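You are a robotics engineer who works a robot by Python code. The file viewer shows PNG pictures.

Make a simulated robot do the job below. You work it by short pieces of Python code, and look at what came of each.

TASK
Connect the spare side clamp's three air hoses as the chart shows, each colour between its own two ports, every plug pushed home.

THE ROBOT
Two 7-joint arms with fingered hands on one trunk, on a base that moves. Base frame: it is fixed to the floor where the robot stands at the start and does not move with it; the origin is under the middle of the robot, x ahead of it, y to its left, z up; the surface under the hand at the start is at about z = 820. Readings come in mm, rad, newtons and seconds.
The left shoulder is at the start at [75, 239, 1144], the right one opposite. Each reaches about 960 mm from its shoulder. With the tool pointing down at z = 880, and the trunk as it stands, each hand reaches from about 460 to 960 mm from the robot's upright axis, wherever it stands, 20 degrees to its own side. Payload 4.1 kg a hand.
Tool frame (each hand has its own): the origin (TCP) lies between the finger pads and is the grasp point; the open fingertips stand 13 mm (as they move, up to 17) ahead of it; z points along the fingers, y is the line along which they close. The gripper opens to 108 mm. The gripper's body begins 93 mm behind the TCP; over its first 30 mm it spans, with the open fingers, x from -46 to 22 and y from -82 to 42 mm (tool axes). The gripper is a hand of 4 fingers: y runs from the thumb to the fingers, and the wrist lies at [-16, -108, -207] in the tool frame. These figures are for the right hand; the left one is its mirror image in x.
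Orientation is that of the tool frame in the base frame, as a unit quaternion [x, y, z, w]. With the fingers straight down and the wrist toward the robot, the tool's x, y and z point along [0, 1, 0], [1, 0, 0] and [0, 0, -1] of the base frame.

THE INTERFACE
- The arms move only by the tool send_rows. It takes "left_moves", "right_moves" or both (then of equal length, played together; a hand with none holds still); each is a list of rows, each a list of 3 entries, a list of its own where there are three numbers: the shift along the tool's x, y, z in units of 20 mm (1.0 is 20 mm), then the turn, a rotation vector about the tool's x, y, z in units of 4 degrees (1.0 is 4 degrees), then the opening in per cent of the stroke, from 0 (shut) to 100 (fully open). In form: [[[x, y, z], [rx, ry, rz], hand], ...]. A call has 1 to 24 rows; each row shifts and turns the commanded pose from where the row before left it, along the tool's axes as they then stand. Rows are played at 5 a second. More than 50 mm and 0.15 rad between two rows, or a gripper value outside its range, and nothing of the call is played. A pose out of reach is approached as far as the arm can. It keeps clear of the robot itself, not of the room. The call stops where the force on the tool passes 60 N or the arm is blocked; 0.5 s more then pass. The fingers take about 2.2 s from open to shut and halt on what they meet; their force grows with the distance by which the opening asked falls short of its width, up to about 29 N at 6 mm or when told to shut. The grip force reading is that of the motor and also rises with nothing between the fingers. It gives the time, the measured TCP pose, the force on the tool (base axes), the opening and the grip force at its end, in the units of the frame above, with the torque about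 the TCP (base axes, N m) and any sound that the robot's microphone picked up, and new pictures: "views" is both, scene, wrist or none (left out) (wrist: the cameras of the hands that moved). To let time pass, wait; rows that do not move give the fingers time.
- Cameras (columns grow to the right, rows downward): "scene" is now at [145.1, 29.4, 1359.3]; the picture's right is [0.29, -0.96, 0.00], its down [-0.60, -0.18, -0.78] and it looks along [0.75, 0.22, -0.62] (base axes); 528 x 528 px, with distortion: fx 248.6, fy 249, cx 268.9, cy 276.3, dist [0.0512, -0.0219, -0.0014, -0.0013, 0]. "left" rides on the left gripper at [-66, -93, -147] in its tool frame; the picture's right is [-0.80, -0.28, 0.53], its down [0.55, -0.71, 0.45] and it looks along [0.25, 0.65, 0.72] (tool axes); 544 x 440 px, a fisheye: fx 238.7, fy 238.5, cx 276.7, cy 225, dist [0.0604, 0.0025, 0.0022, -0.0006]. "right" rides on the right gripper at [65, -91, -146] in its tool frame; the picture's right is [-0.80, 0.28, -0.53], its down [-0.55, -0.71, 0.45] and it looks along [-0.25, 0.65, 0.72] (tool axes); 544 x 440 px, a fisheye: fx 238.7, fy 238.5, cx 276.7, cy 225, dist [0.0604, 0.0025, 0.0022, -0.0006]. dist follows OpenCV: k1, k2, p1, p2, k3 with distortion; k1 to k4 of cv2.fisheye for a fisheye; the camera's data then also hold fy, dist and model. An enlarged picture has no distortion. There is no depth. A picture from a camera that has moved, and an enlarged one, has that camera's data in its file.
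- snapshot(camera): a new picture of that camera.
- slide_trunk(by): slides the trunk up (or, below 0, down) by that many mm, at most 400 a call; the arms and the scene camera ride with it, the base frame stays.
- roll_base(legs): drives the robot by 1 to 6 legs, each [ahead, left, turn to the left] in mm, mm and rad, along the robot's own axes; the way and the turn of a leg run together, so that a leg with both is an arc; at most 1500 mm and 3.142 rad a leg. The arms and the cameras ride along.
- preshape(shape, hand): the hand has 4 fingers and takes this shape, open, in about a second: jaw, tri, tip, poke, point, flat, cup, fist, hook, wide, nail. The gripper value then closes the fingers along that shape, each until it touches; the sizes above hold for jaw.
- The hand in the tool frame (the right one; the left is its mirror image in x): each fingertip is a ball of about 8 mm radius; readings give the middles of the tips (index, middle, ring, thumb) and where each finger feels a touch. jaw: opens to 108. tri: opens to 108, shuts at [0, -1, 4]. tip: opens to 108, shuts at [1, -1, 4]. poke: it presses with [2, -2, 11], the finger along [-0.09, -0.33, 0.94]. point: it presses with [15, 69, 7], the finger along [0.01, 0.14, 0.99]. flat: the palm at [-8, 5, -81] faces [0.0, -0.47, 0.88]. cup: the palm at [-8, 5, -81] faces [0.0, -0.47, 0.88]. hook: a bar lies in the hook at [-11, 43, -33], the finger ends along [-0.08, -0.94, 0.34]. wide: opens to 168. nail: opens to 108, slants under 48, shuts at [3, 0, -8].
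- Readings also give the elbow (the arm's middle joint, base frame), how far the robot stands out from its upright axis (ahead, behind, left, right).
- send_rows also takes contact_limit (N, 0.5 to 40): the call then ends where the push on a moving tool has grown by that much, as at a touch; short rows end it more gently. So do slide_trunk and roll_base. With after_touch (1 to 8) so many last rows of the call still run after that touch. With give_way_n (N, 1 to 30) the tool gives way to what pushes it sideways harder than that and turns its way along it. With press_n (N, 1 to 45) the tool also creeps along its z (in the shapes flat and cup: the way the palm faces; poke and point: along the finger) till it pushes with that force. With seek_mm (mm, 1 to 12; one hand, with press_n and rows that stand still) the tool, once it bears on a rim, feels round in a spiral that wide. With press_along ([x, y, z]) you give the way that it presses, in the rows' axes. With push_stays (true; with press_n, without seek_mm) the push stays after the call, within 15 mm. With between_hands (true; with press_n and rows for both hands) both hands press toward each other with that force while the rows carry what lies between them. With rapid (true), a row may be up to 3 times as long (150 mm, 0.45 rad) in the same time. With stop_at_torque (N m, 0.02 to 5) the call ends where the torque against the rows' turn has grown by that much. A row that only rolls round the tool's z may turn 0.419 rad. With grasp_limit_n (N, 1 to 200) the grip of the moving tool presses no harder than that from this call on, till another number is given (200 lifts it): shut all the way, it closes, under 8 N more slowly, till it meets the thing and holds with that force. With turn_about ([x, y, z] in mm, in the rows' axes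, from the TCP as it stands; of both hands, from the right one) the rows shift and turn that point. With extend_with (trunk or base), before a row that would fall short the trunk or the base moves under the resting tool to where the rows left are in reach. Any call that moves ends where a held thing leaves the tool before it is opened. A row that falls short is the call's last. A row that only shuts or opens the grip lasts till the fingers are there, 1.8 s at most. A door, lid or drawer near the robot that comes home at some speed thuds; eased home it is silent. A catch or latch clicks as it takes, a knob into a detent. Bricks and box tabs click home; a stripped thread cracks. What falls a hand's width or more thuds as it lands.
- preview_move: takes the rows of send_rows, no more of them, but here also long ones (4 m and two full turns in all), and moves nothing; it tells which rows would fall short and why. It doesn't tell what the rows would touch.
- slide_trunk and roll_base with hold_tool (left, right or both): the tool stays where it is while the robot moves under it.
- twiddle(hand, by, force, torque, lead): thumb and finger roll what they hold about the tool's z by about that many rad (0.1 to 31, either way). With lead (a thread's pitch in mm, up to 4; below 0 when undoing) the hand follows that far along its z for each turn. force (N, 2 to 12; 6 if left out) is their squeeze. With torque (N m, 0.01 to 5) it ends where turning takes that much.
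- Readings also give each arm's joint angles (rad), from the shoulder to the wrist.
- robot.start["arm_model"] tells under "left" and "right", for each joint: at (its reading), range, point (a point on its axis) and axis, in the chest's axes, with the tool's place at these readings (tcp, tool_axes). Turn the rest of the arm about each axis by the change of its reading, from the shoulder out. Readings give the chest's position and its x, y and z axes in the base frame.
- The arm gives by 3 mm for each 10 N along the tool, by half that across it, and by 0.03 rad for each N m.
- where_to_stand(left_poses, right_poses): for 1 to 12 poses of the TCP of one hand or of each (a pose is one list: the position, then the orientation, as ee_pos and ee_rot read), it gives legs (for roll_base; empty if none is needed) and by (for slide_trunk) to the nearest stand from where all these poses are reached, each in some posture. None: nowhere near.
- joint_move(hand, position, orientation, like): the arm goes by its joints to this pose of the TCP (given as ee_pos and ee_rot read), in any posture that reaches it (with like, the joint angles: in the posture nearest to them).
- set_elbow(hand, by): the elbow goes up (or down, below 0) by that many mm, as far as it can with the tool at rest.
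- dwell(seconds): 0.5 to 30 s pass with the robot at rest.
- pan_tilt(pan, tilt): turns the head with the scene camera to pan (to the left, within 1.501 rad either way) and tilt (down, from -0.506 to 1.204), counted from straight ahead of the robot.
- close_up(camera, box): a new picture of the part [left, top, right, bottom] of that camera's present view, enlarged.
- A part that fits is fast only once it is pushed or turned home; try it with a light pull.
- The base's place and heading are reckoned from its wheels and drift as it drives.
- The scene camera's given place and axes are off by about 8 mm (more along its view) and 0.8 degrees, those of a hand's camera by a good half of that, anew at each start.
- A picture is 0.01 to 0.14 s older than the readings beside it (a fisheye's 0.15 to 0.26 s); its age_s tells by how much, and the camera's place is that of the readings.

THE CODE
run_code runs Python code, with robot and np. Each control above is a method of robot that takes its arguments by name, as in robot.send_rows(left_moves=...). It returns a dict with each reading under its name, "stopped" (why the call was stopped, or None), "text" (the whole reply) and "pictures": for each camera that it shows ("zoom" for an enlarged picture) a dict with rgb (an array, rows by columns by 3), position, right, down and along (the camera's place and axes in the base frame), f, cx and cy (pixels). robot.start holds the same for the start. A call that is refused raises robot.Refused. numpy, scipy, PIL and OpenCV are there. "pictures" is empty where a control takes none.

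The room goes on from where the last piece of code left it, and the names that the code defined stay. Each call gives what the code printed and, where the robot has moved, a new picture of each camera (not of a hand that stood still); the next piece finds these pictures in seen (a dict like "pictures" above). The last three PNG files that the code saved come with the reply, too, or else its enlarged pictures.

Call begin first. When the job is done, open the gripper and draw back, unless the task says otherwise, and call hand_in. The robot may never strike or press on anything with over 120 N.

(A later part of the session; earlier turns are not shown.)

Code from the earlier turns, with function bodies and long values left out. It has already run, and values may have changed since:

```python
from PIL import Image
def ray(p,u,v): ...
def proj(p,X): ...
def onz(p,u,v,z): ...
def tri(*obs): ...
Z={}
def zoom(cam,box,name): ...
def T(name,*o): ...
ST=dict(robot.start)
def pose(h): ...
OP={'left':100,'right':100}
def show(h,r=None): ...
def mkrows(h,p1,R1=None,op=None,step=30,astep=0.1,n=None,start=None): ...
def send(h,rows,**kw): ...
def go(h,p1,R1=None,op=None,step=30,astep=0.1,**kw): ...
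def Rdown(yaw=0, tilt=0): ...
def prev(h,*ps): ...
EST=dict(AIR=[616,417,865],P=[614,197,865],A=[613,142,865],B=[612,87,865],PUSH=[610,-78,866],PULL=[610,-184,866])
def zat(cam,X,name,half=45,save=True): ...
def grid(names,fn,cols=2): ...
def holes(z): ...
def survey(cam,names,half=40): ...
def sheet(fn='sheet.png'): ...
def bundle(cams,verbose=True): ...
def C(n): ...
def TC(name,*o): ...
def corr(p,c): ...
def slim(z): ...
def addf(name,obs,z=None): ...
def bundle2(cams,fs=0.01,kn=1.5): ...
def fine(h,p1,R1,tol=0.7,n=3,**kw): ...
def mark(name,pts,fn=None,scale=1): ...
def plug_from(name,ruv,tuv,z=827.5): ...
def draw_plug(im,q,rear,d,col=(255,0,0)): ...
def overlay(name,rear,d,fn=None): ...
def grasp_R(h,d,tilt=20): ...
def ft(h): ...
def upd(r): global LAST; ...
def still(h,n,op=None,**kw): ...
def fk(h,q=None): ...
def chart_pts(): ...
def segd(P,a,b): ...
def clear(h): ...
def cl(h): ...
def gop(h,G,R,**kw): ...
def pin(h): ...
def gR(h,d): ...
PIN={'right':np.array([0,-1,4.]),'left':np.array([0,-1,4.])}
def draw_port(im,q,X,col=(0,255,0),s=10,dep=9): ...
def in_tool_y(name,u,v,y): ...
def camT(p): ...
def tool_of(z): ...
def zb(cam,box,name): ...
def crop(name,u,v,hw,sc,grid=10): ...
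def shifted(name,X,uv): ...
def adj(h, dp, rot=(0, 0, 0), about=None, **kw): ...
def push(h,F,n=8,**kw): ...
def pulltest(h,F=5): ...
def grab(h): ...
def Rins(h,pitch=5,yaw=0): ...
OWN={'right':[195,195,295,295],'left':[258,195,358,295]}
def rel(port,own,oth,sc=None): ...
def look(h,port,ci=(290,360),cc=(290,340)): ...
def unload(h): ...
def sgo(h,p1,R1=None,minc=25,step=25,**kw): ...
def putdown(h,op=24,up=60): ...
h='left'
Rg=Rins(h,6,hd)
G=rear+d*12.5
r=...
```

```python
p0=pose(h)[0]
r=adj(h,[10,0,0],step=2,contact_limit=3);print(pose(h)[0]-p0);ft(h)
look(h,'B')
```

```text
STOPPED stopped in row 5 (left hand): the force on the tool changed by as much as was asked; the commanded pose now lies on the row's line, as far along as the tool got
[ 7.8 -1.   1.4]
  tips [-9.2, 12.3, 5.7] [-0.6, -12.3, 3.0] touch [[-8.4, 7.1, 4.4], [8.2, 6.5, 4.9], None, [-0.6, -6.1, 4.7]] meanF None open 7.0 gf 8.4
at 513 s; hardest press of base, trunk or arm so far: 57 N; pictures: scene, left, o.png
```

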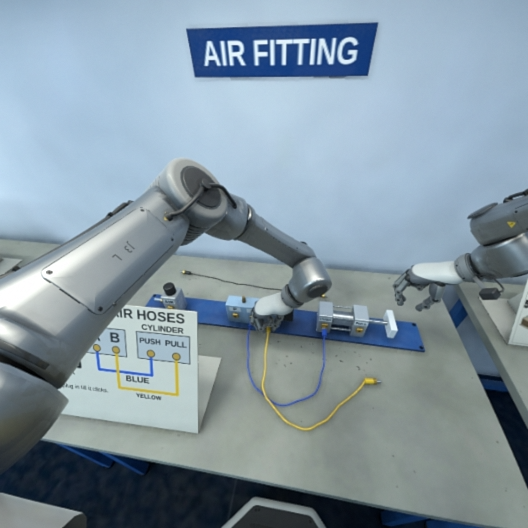

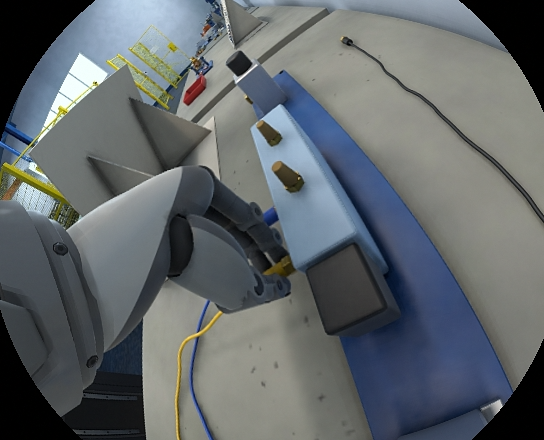

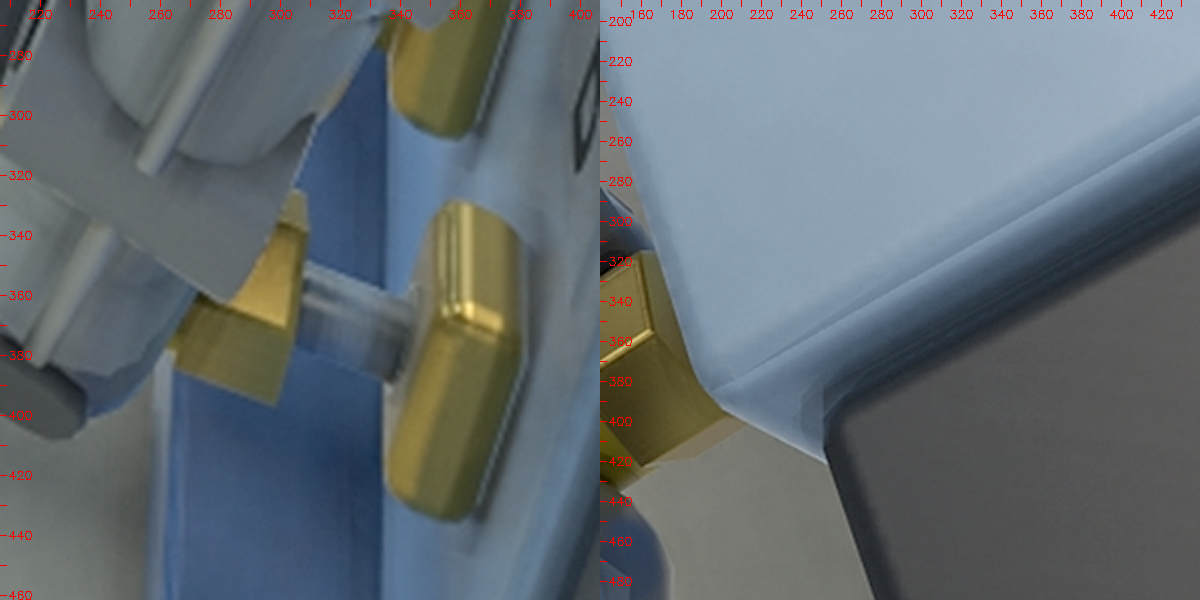

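```python
r=push(h,12,n=7,grasp_limit_n=22)
if 'snap' not in r['text'] and not r['stopped']:
    r=push(h,20,n=8,grasp_limit_n=200)
show(h);look(h,'B')
```

```text
moved [ 4.3  0.4 -1.9] F [-12.8, 0.1, 1.1] None
  tips [-10.1, 10.9, 3.8] [-0.6, -12.3, 3.0] touch [[-10.0, 7.4, 2.9], [10.1, 7.5, 5.3], None, [-1.1, -5.7, 4.0]] meanF [-7.86, -0.21, 0.6] open 6.7 gf 22.0
9]
hardest press of base, trunk or arm so far: 57 N
stops so far: 1
moved [-0.3  1.1  2.1] F [-20.3, 1.6, 2.2] None
  tips [-10.1, 10.9, 3.8] [-0.6, -11.3, 2.4] touch [[-10.3, 7.8, 3.5], [6.9, 7.1, 3.8], None, [-0.9, -6.0, 4.2]] meanF [-18.19, 1.38, 1.87] open 5.5 gf 29.0
9]
hardest press of base, trunk or arm so far: 57 N
stops so far: 1
left p [582.8  89.1 873.6] axes [[-0.995, -0.06, 0.078], [-0.06, 0.998, 0.0], [-0.078, -0.004, -0.997]] F [-20.3, 1.6, 2.2] M [0.0, 0.07, 0.05] open 5.5 gf 29.0 elbow [473.1, 194.0, 1306.7] stop None
at 517 s; hardest press of base, trunk or arm so far: 57 N; pictures: scene, left, o.png
```

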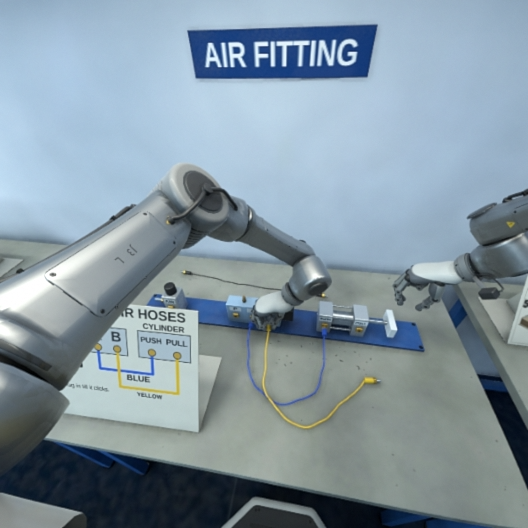

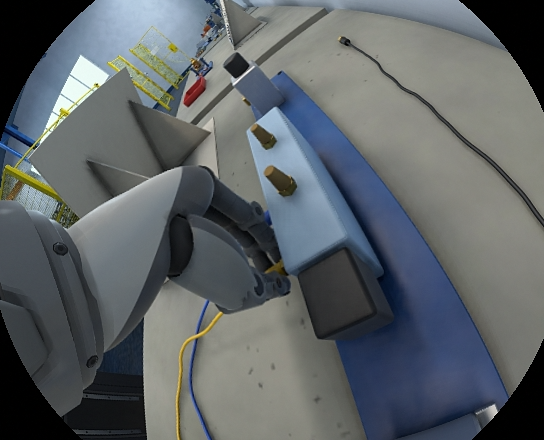

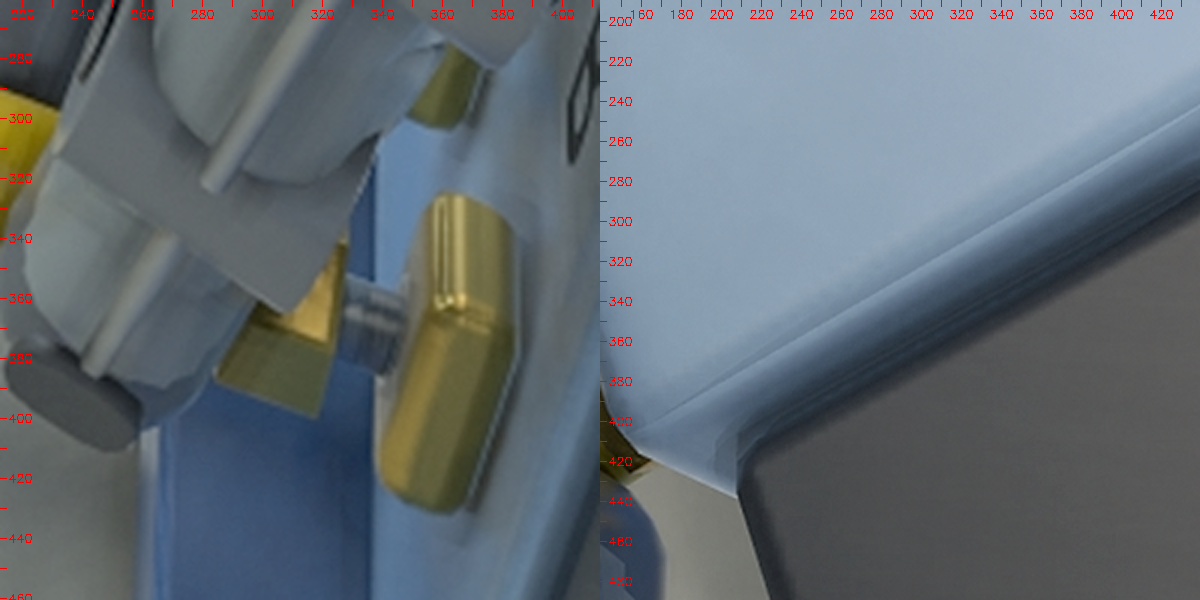

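```python
def unload(h):
    for i in range(10):
        F=ST[h+'_ft_force']
        if F[0]>-4:break
        p,R=pose(h);r=send(h,[[(R.inv().apply([-1.5,0,0])/20).tolist(),[0,0,0],OP[h]]])
    print('unloaded',ST[h+'_ft_force'],pose(h)[0])
unload(h);r=still(h,2,op=21);show(h)
r=go(h,[583,89.5,872],Rins(h,1),step=5);show(h)
look(h,'B');a=np.array(Image.open('o.png'))
r=still(h,3,op=0,grasp_limit_n=200);show(h);ft(h)
r=push(h,22,n=10);show(h)
look(h,'B');Image.fromarray(np.vstack([a,np.array(Image.open('o.png'))])).save('o.png')
```

```text
unloaded [-2.9, 0.1, 0.7] [583.   89.2 874.6]
left p [583.4  89.  874.9] axes [[-0.996, -0.06, 0.068], [-0.06, 0.998, 0.0], [-0.068, -0.004, -0.998]] F [-0.7, -0.4, -0.1] M [-0.02, 0.01, -0.03] open 22.3 gf 0.1 elbow [477.2, 200.7, 1314.3] stop None
left p [584.   88.7 871.5] axes [[-1.0, -0.002, -0.014], [-0.002, 1.0, -0.004], [0.014, -0.004, -1.0]] F [-0.2, -0.7, 0.5] M [-0.01, 0.03, 0.02] open 22.3 gf 0.1 elbow [473.5, 193.2, 1321.4] stop None
left p [582.9  87.1 869.8] axes [[-1.0, 0.0, -0.022], [-0.0, 1.0, 0.002], [0.022, 0.002, -1.0]] F [-1.2, -1.3, -0.9] M [-0.04, 0.03, -0.07] open 8.8 gf 28.9 elbow [471.9, 192.5, 1324.2] stop None
  tips [-6.1, 10.4, 4.4] [-0.8, -12.8, 1.1] touch [[-5.6, 6.3, 2.8], [7.5, 5.9, 1.7], None, [-0.4, -6.8, 2.3]] meanF [-0.74, 0.24, 0.12] open 8.8 gf 28.9
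>> heard: snap
moved [ 6.   1.5 -0.2] F [-21.6, 0.4, -0.3] None
  tips [-5.3, 11.4, 3.9] [-0.8, -12.8, 1.1] touch [[-5.8, 6.2, 1.2], [9.1, 6.0, 2.4], None, [0.3, -6.9, 1.0]] meanF [-16.52, -0.94, -0.17] open 9.0 gf 29.3
9]
heard: snap
hardest press of base, trunk or arm so far: 57 N
stops so far: 1
left p [588.9  88.6 869.6] axes [[-1.0, 0.002, -0.014], [0.002, 1.0, 0.002], [0.014, 0.002, -1.0]] F [-21.6, 0.4, -0.3] M [0.04, 0.06, -0.11] open 9.0 gf 29.3 elbow [473.1, 189.6, 1315.2] stop None
at 527 s; hardest press of base, trunk or arm so far: 57 N; pictures: scene, left, o.png
```

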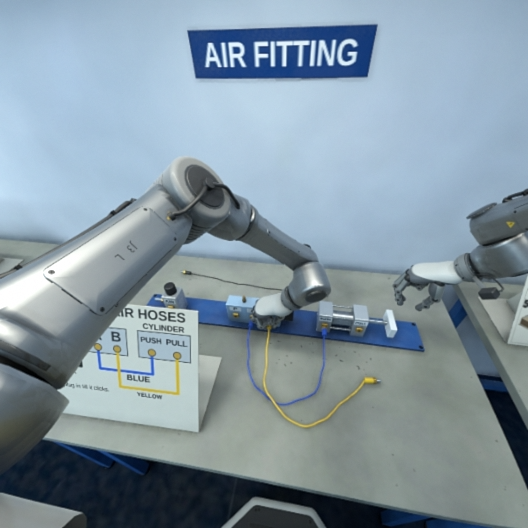

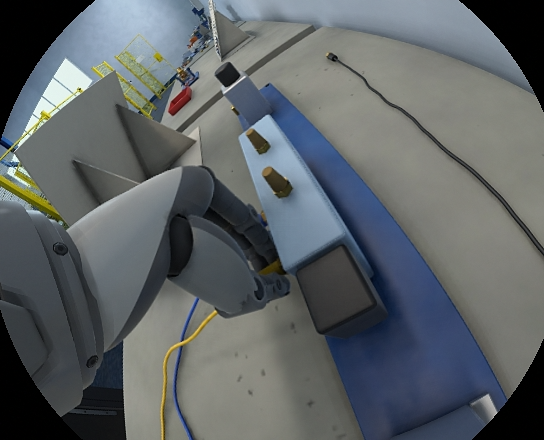

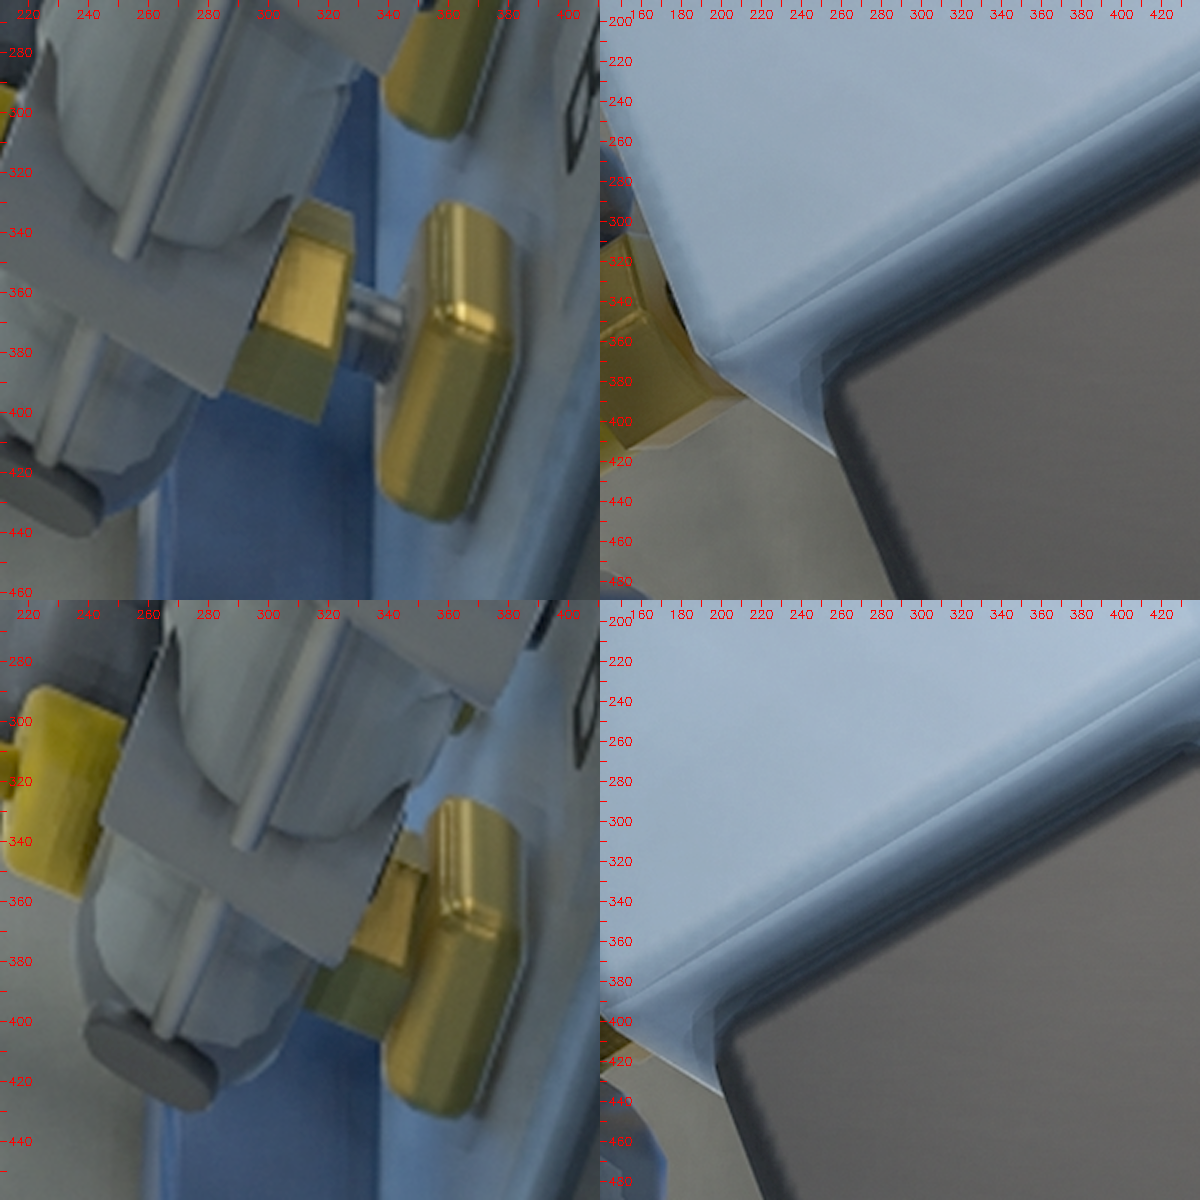

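```python
unload(h);r=still(h,2,op=22)
r=go(h,[565,89,910],Rins(h,0),step=15);look(h,'B');Image.open('o.png').save('B.png')
r=sgo(h,[600,110,1030],Rdown(60));r=sgo(h,[680,250,1040],Rdown(-10));r=sgo(h,[665,300,975],Rdown(-50));show(h);print(clear(h))
sc=robot.snapshot(camera='scene')['pictures']['scene'];a=onz(sc,371,381,827);print(a)
h='right'
r=sgo(h,[540,-230,980],Rdown(0));r=sgo(h,[a[0]-20,a[1]+10,900],Rdown(-140));show(h);print(clear(h))
upd(robot.dwell(seconds=0.5));zat(h,a,'p1',half=50);Image.fromarray(Z['p1']['rgb']).save('p1.png')
```

```text
unloaded [-1.8, -0.4, -0.5] [588.9  89.4 870.5]
FELL SHORT .0, 0.0]
trunk travel left (down, up): [-802.0, 138.0]
robot x, y, heading: [-1.0, 2.0, -0.0]
stands out: [737.0, 289.0, 597.0, 485.0]
chest position: [5.5, 0.2, 1294.8]
chest axes: [[1.0, 0.0013, -0.0046], [-0.0013, 1.0, -0.0001], [0.0046, 0.0001, 1.0]]
head pan, tilt: [0.152, 0.749]
hardest press of base, trunk or arm so far: 57 N
stops so far: 1
left p [ 673.9  272.3 1014.2] axes [[0.451, 0.892, -0.004], [0.892, -0.451, -0.0], [-0.002, -0.004, -1.0]] F [-0.4, 0.4, 0.0] M [0.01, 0.02, 0.01] open 23.7 gf 0.0 elbow [345.4, 518.4, 1378.4] stop None
{'upper': np.float64(240.6597049563381), 'fore': np.float64(134.25290205531599), 'wrist': np.float64(113.39809480432419), 'cam': np.float64(93.0178198819786), 'hand': np.float64(128.53016474070967)}
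[ 488.68 -213.19  827.  ]
right p [ 469.2 -203.4  899.3] axes [[0.642, -0.767, 0.008], [-0.767, -0.642, -0.002], [0.006, -0.005, -1.0]] F [0.0, 0.1, -0.6] M [0.02, 0.0, 0.0] open 26.1 gf 0.2 elbow [428.3, -406.4, 1245.3] stop None
{'upper': np.float64(526.4797445891688), 'fore': np.float64(292.8223834395676), 'wrist': np.float64(277.82238343956755), 'cam': np.float64(325.51093736755644), 'hand': np.float64(309.2771778264771)}
at 556 s; hardest press of base, trunk or arm so far: 57 N; pictures: scene, right, left, o.png, B.png, p1.png
```

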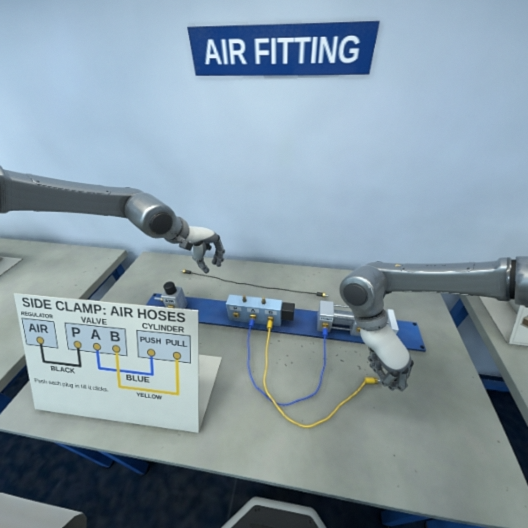

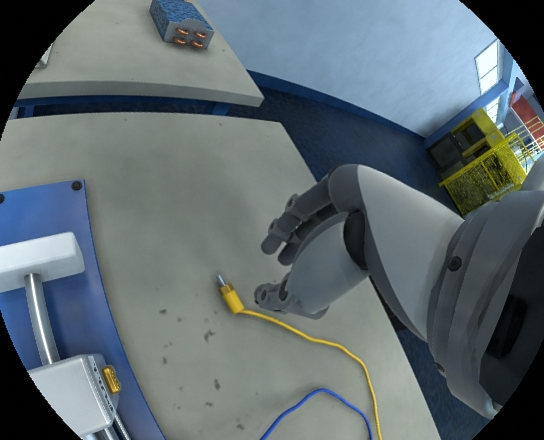

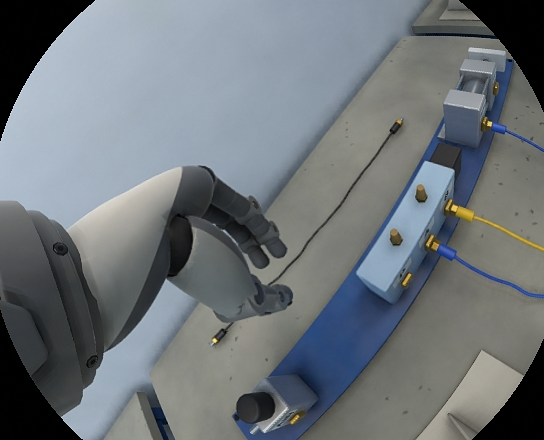

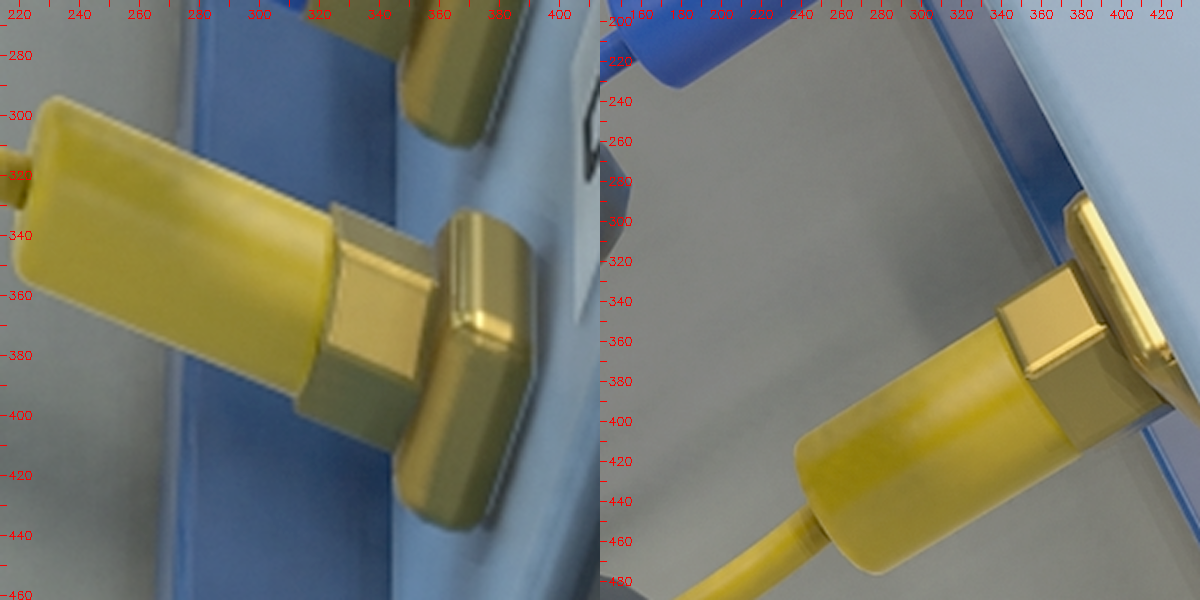

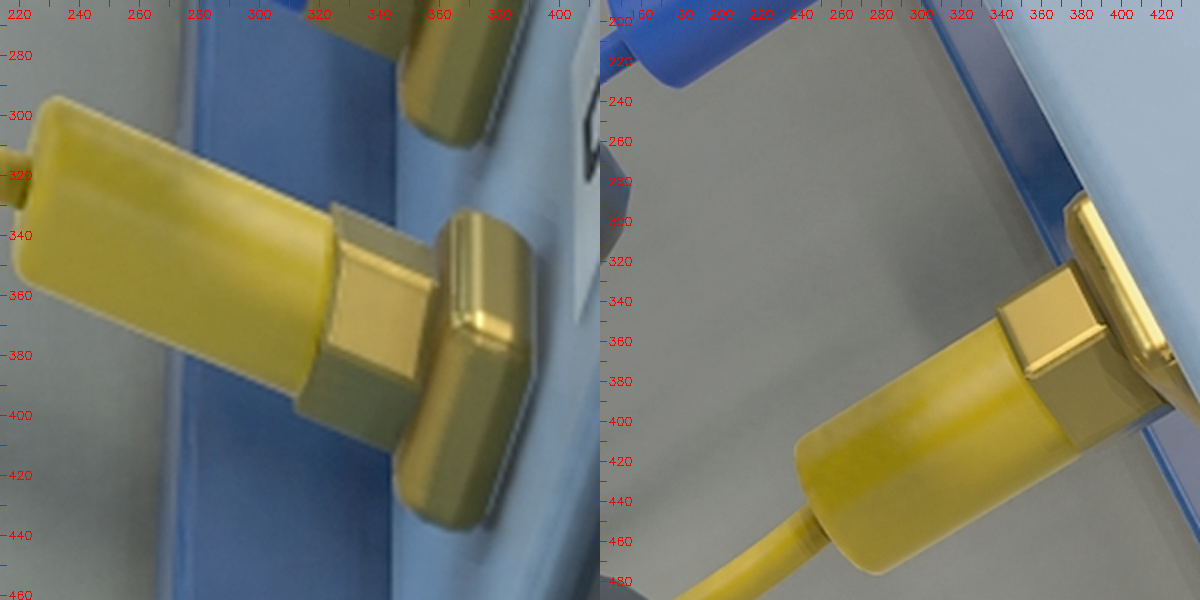

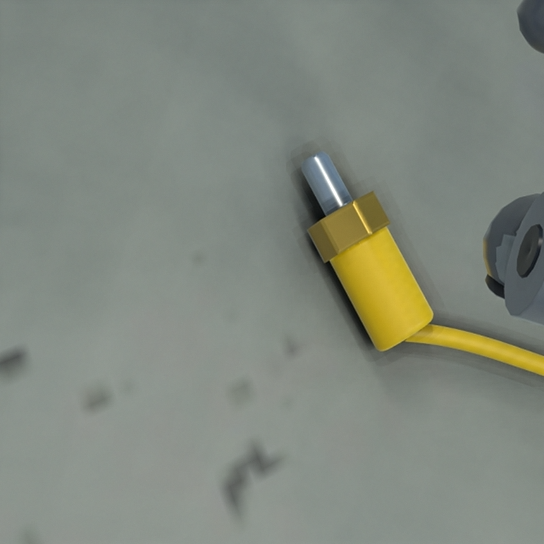

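```python
rear,d=plug_from('p1',(405,333),(316,157));Rg=gR(h,d);G=rear+d*13
r=sgo(h,G+[0,0,25]-Rg.apply(PIN[h]),Rg,step=15);upd(robot.dwell(seconds=0.5));zat(h,G,'p3',half=50);overlay('p3',rear,d);show(h)
```

```text
rear [ 476.7  -186.51  827.5 ] tip [ 480.15 -228.34  827.5 ] len 42.0 heading -85.3
right p [ 476.5 -200.4  858. ] axes [[0.083, -0.997, -0.003], [-0.997, -0.083, -0.0], [-0.0, 0.003, -1.0]] F [0.1, -0.7, -0.5] M [-0.02, 0.0, -0.01] open 26.1 gf 0.1 elbow [406.1, -426.0, 1202.0] stop None
at 558 s; hardest press of base, trunk or arm so far: 57 N; pictures: scene, right, p3_o.png
```

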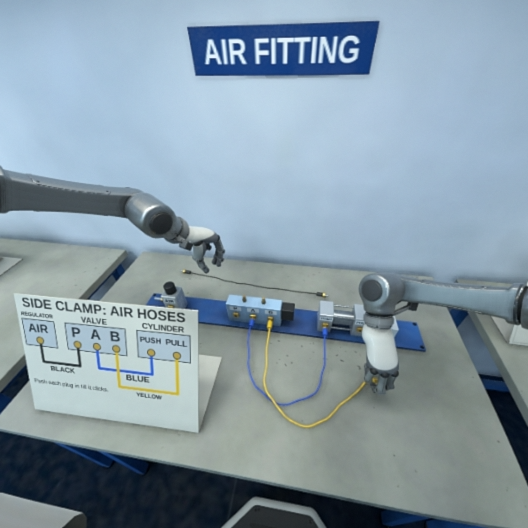

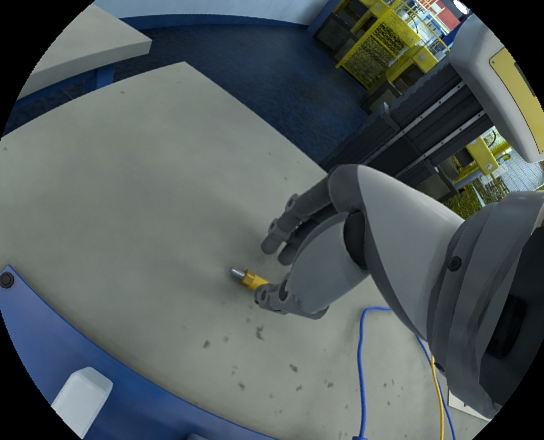

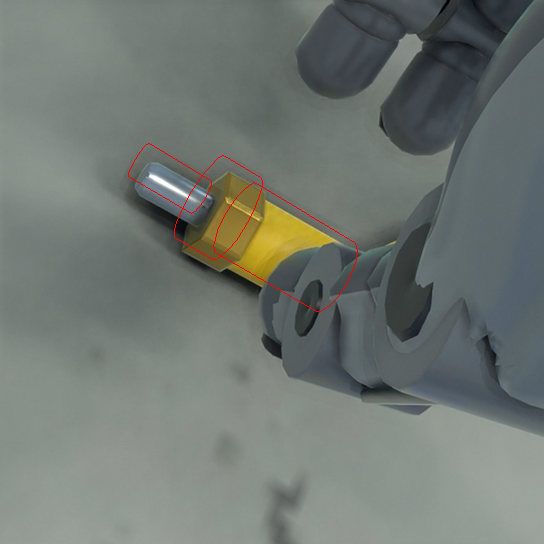

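```python
t=onz(C('p3'),145,176,827.5);print(t-(rear+d*42.4));G=t-d*29.5
r=gop(h,G+[0,0,5],Rg,step=6,op=22,contact_limit=3)
r=grab(h)
TIP=np.array([29.2,-3,9.]);Ri=Rins(h,4)
if not r['stopped']:
    r=go(h,[515,-190,875],Rdown(-125),step=20,astep=0.12)
if not r['stopped']:
    r=go(h,EST['PULL']+[-7,0,0]-Ri.apply(TIP),Ri,step=15,astep=0.12);show(h);ft(h)
look(h,'PULL',cc=(250,330));zat('scene',EST['PULL']+[-30,30,0],'s',half=44);Image.fromarray(Z['s']['rgb']).save('s.png');print(proj(C('i1'),EST['PULL']),proj(C('c3'),EST['PULL']))
```

```text
[1.89 2.41 0.  ]
right p [ 477.9 -196.4  833.2] axes [[0.081, -0.997, -0.001], [-0.997, -0.081, -0.004], [0.004, 0.002, -1.0]] F [0.5, -1.0, 7.2] M [-0.06, -0.12, -0.07] open 25.1 gf 0.0 elbow [405.7, -417.3, 1184.9] stop None
  tips [10.7, 18.9, 3.2] [-1.8, -20.0, 3.5] touch [[10.6, 20.0, 12.8], None, None, [2.4, -23.5, 13.1]] meanF [0.16, -1.32, 6.15] open 25.1 gf 0.0
  tips [9.5, 8.0, 4.8] [0.6, -15.6, 4.1] touch [[10.5, 2.3, 7.3], [-10.1, 4.8, 4.1], None, [1.1, -14.3, 7.9]] meanF [1.57, 0.07, 8.55] open 3.4 gf 13.5
  tips [9.8, 8.3, 4.8] [0.8, -15.0, 4.1] touch [[9.7, 3.8, 7.2], [-10.4, 4.5, 6.3], None, [-0.5, -9.7, 6.2]] meanF None open 1.3 gf 8.1
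right p [ 566.1 -178.4  877.5] axes [[0.997, 0.002, 0.072], [0.002, -1.0, 0.0], [0.072, 0.0, -0.997]] F [-0.4, 0.0, 0.0] M [0.02, 0.01, 0.03] open 2.1 gf 7.6 elbow [460.7, -336.7, 1271.4] stop None
  tips [9.8, 8.3, 4.8] [0.8, -15.0, 4.1] touch [[9.0, 3.0, 6.9], [-9.9, 3.3, 4.6], None, [-0.2, -10.3, 6.1]] meanF None open 2.1 gf 7.6
[264.95 467.  ] [181.08 309.55]
at 568 s; hardest press of base, trunk or arm so far: 57 N; pictures: scene, right, o.png, s.png
```

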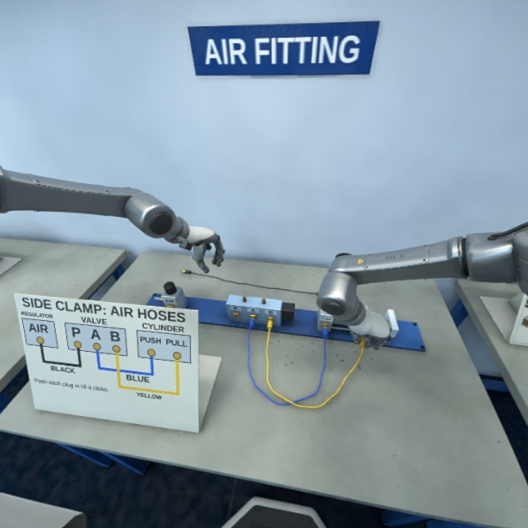

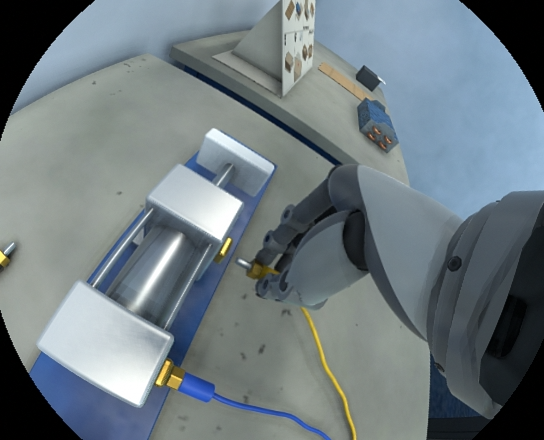

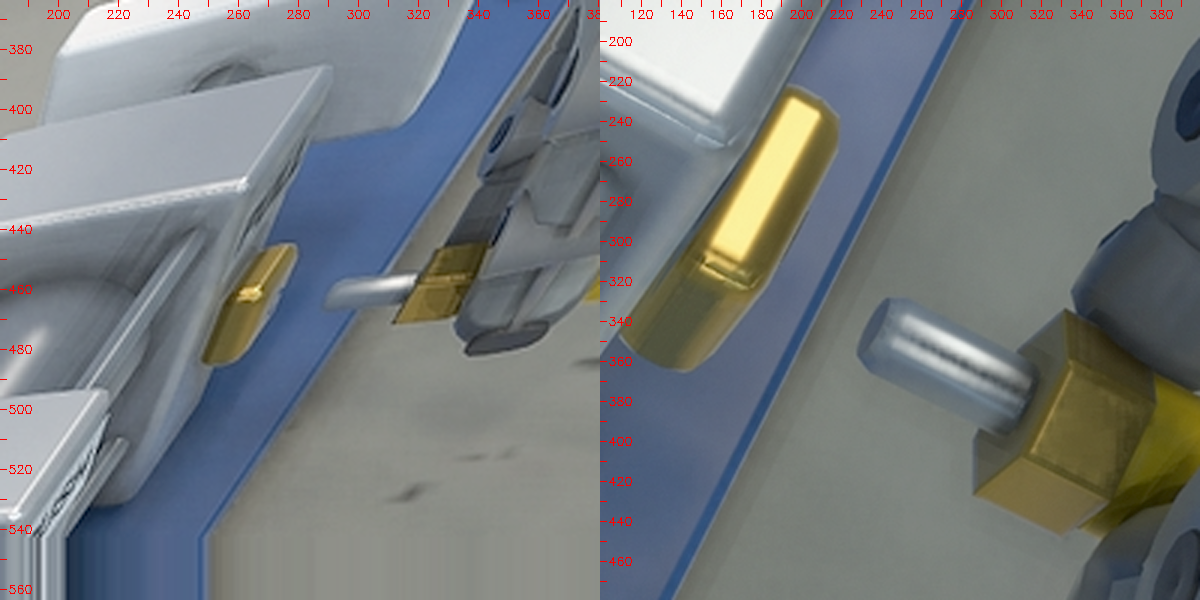

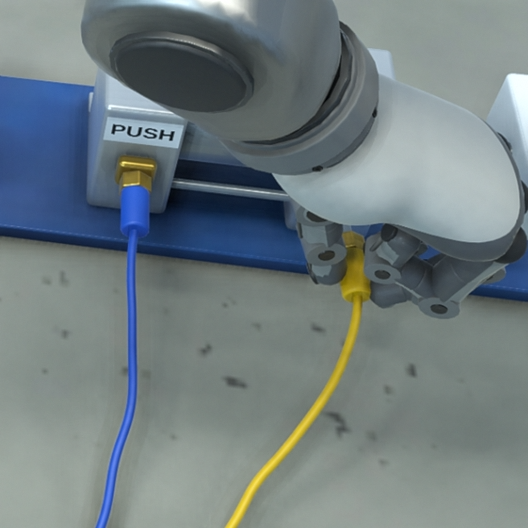

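```python
EST['PUSHrear']=EST['PUSH']+[-29.7,0,-0.5]
off,dd=rel('PULL',[(181.5,301.5),(237,344),(309,380)],[(268,466),(292,461.5),(318,459)],('PUSHrear',(134,227),(357,293)))
```

```text
tip-port [-10.82   3.2    2.97] [0.6 0.6] base [-23.06   2.25   1.94] [0.05 0.05] len 12.3 yaw 4.4 pitch up 4.8
tip in tool [31.93 -6.99  6.8 ]
rear by scene [-53.12  -0.06   5.26]
at 568 s; hardest press of base, trunk or arm so far: 57 N; pictures: none, as the robot has not moved
```

```python
TIP=np.array([31.9,-7,6.8])
def look(h,port,cc=(290,340),half=25,hw=100):
    o='left' if h=='right' else 'right'
    zb(h,OWN[h],'c3');zat(o,EST[port]+[-10,0,0],'i1',half=half)
    e=proj(C('i1'),EST[port]+[-8,0,0])
    Image.fromarray(np.hstack([crop('i1',e[0],e[1],hw,300//hw),crop('c3',*cc,150,2)])).save('o.png')
adj(h,[7.3,-3,-2.8],(0,1.5,-4.4),step=4);show(h)
look(h,'PULL',cc=(250,330),hw=50)
```

```text
right p [ 573.2 -179.5  875.2] axes [[0.996, -0.078, 0.042], [-0.078, -0.997, 0.0], [0.042, -0.004, -0.999]] F [-0.5, -0.6, -0.4] M [-0.03, -0.01, 0.02] open 2.1 gf 7.9 elbow [464.2, -333.0, 1268.1] stop None
at 569 s; hardest press of base, trunk or arm so far: 57 N; pictures: scene, right, o.png
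```

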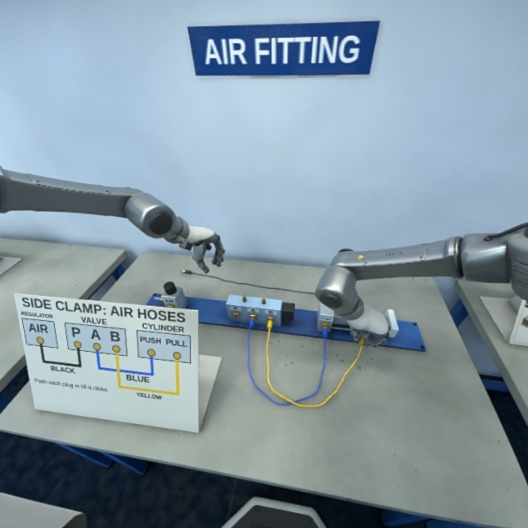

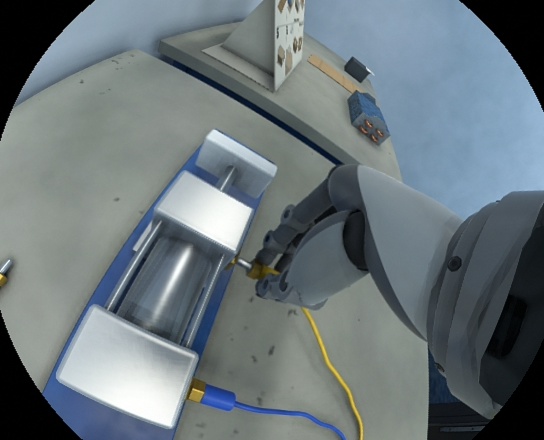

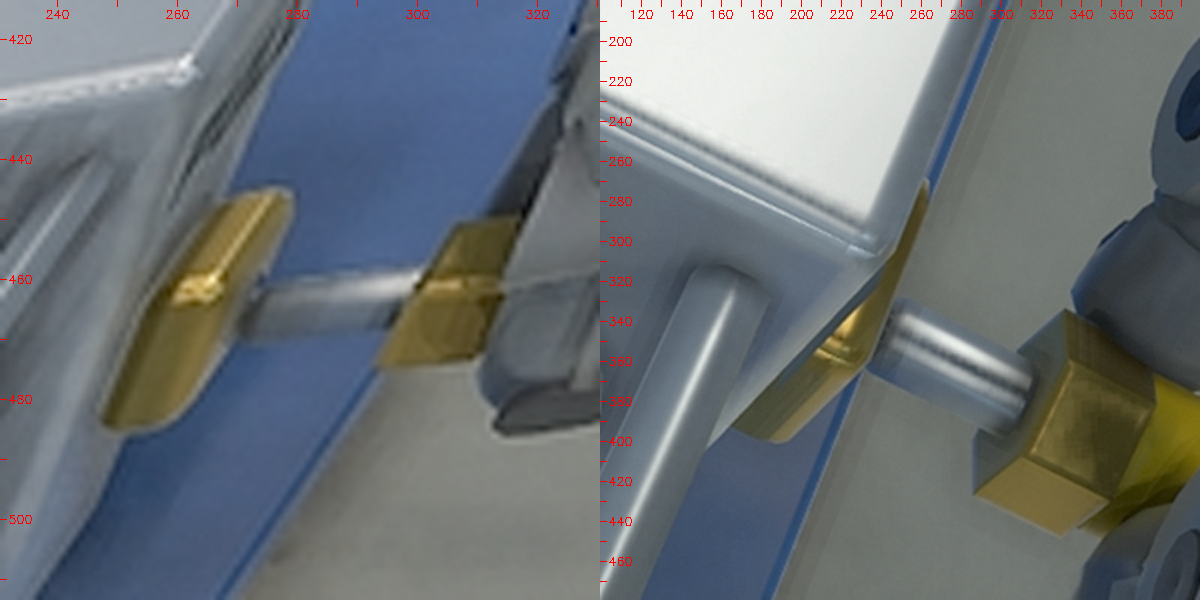

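```python
p0=pose(h)[0]
r=adj(h,[10,0,0],step=2,contact_limit=3);print(pose(h)[0]-p0);ft(h)
look(h,'PULL',cc=(250,330),hw=50)
```

```text
STOPPED stopped in row 4 (right hand): the force on the tool changed by as much as was asked; the commanded pose now lies on the row's line, as far along as the tool got
[ 3.1 -0.7  1.2]
  tips [9.8, 8.3, 4.8] [0.8, -15.0, 4.1] touch [[10.5, 4.2, 7.3], [-9.7, 3.7, 6.4], None, [0.4, -9.0, 5.3]] meanF None open 2.1 gf 8.2
at 570 s; hardest press of base, trunk or arm so far: 57 N; pictures: scene, right, o.png
```

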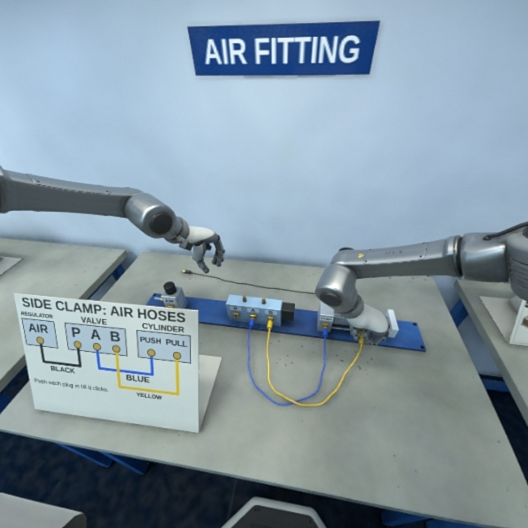

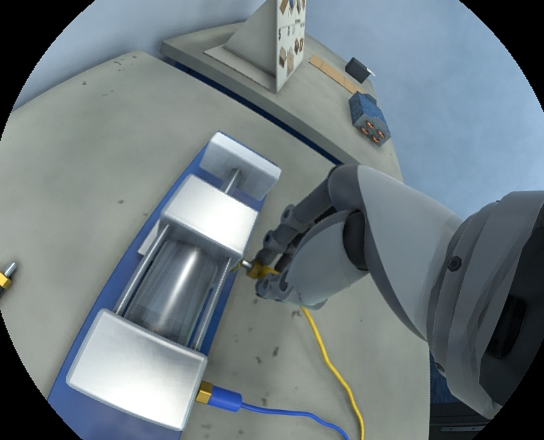

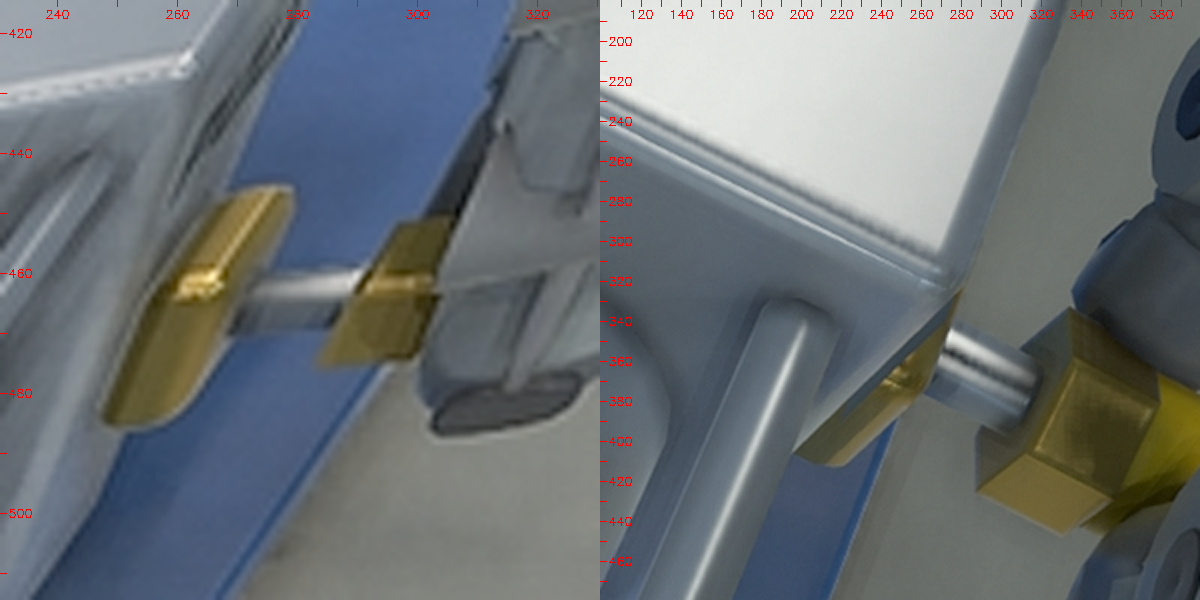

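```python
r=push(h,12,n=7,grasp_limit_n=18);show(h)
look(h,'PULL',cc=(300,350),hw=50)
```

```text
moved [ 5.8  0.8 -0.7] F [-10.5, 1.9, 2.9] None
  tips [9.5, 8.5, 4.9] [0.8, -15.0, 4.1] touch [[8.0, 4.2, 6.3], [-8.5, 4.3, 5.9], None, [0.0, -8.1, 4.8]] meanF [-7.02, 0.55, 1.55] open 1.4 gf 17.9
9]
hardest press of base, trunk or arm so far: 57 N
stops so far: 1
right p [ 582.1 -179.4  875.7] axes [[0.997, -0.074, 0.038], [-0.074, -0.997, -0.001], [0.038, -0.001, -0.999]] F [-10.5, 1.9, 2.9] M [0.01, 0.04, 0.03] open 1.4 gf 17.9 elbow [459.7, -332.0, 1266.8] stop None
at 572 s; hardest press of base, trunk or arm so far: 57 N; pictures: scene, right, o.png
```

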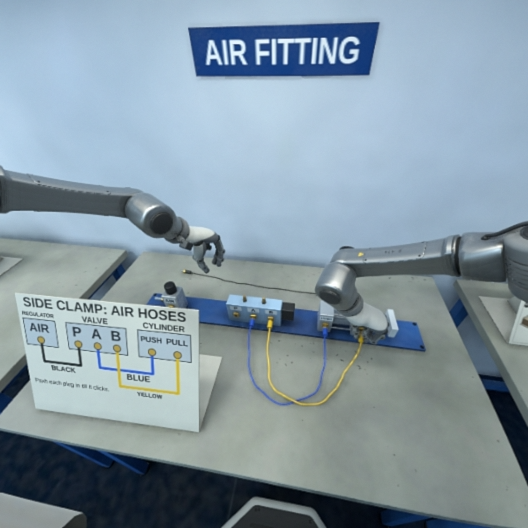

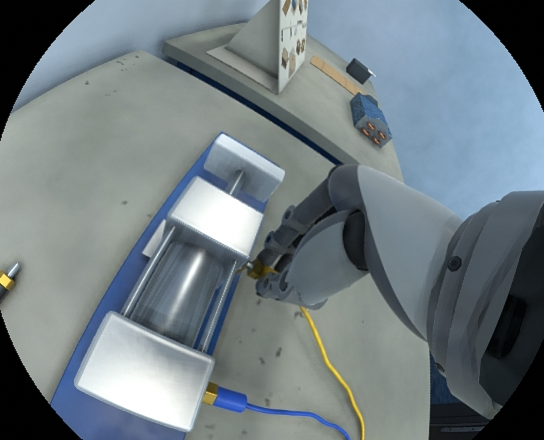

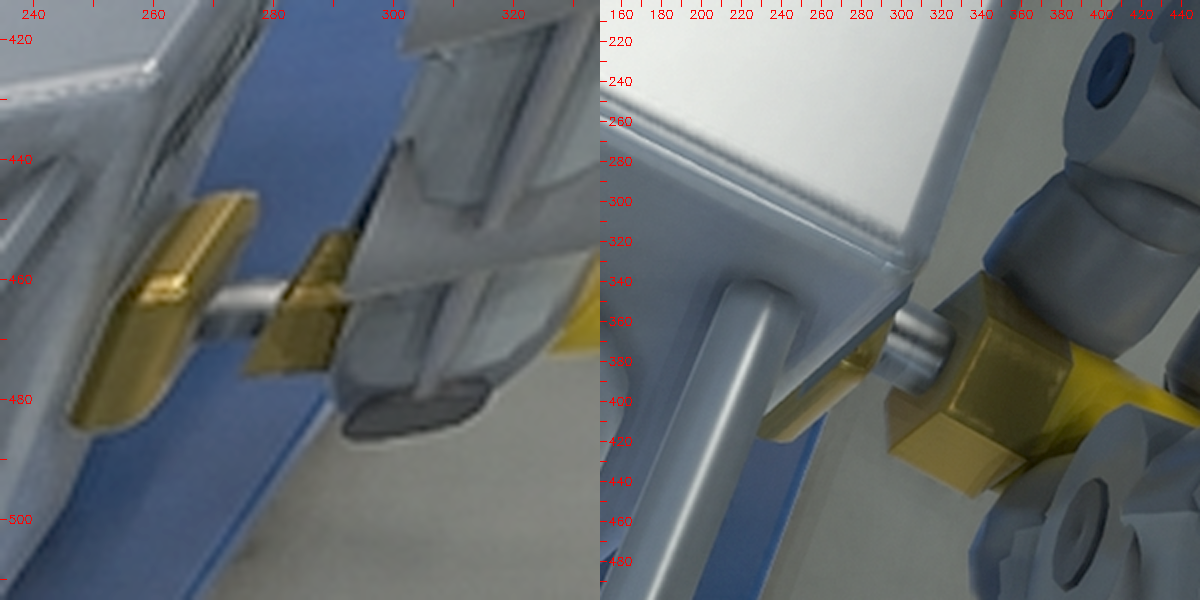

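```python
r=push(h,14,n=4)
unload(h);r=still(h,2,op=21);show(h)
r=go(h,[582.5,-178.3,871.3],Rins(h,1),step=5);show(h)
look(h,'PULL',cc=(300,350),hw=50);a=np.array(Image.open('o.png'))
r=still(h,3,op=0,grasp_limit_n=200);show(h);ft(h)
r=push(h,22,n=10);show(h)
look(h,'PULL',cc=(300,350),hw=50);Image.fromarray(np.vstack([a,np.array(Image.open('o.png'))])).save('o.png')
```

```text
moved [-0.4 -0.5  0.9] F [-13.0, 1.3, 2.8] None
  tips [9.5, 8.5, 4.9] [0.8, -15.0, 4.1] touch [[9.1, 4.9, 6.6], [-8.7, 4.2, 5.8], None, [-0.2, -9.3, 5.8]] meanF [-12.49, 0.29, 2.64] open 1.4 gf 17.9
9]
hardest press of base, trunk or arm so far: 57 N
stops so far: 1
unloaded [-2.6, 0.8, 2.0] [ 579.9 -178.6  877.8]
right p [ 581.8 -179.7  875.8] axes [[0.996, -0.082, 0.042], [-0.082, -0.997, 0.0], [0.042, -0.004, -0.999]] F [0.0, 0.7, -0.5] M [0.0, -0.01, -0.02] open 23.2 gf 0.0 elbow [460.7, -331.9, 1264.0] stop None
right p [ 581.1 -178.6  870.8] axes [[1.0, -0.0, 0.018], [0.0, -1.0, -0.002], [0.018, 0.002, -1.0]] F [-0.2, -0.5, 0.3] M [0.01, 0.01, 0.02] open 23.1 gf 0.1 elbow [458.5, -331.8, 1264.6] stop None
right p [ 580.8 -178.8  870.3] axes [[1.0, -0.002, 0.018], [-0.002, -1.0, -0.0], [0.018, -0.0, -1.0]] F [-2.3, 0.5, -0.9] M [0.03, 0.03, -0.01] open 7.5 gf 29.4 elbow [458.7, -330.2, 1265.4] stop None
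  tips [7.7, 9.9, 3.8] [-0.3, -14.5, 3.0] touch [[8.2, 6.6, 0.9], [-5.5, 4.7, 1.8], None, [0.4, -8.4, 1.6]] meanF [-0.65, 0.1, 0.3] open 7.5 gf 29.4
>> heard: snap
moved [10.1  1.3 -1.1] F [-22.0, -0.3, 0.6] None
  tips [7.8, 8.7, 2.9] [-0.1, -13.3, 1.6] touch [[10.7, 6.0, 2.0], [-8.8, 4.2, 2.0], None, [0.6, -7.4, 0.7]] meanF [-14.07, 0.73, 0.06] open 7.0 gf 28.7
9]
heard: snap
hardest press of base, trunk or arm so far: 57 N
stops so far: 1
right p [ 590.9 -177.5  869.2] axes [[1.0, 0.004, 0.014], [0.004, -1.0, 0.002], [0.014, -0.002, -1.0]] F [-22.0, -0.3, 0.6] M [0.0, 0.01, 0.05] open 7.0 gf 28.7 elbow [459.1, -324.8, 1261.0] stop None
at 582 s; hardest press of base, trunk or arm so far: 57 N; pictures: scene, right, o.png
```

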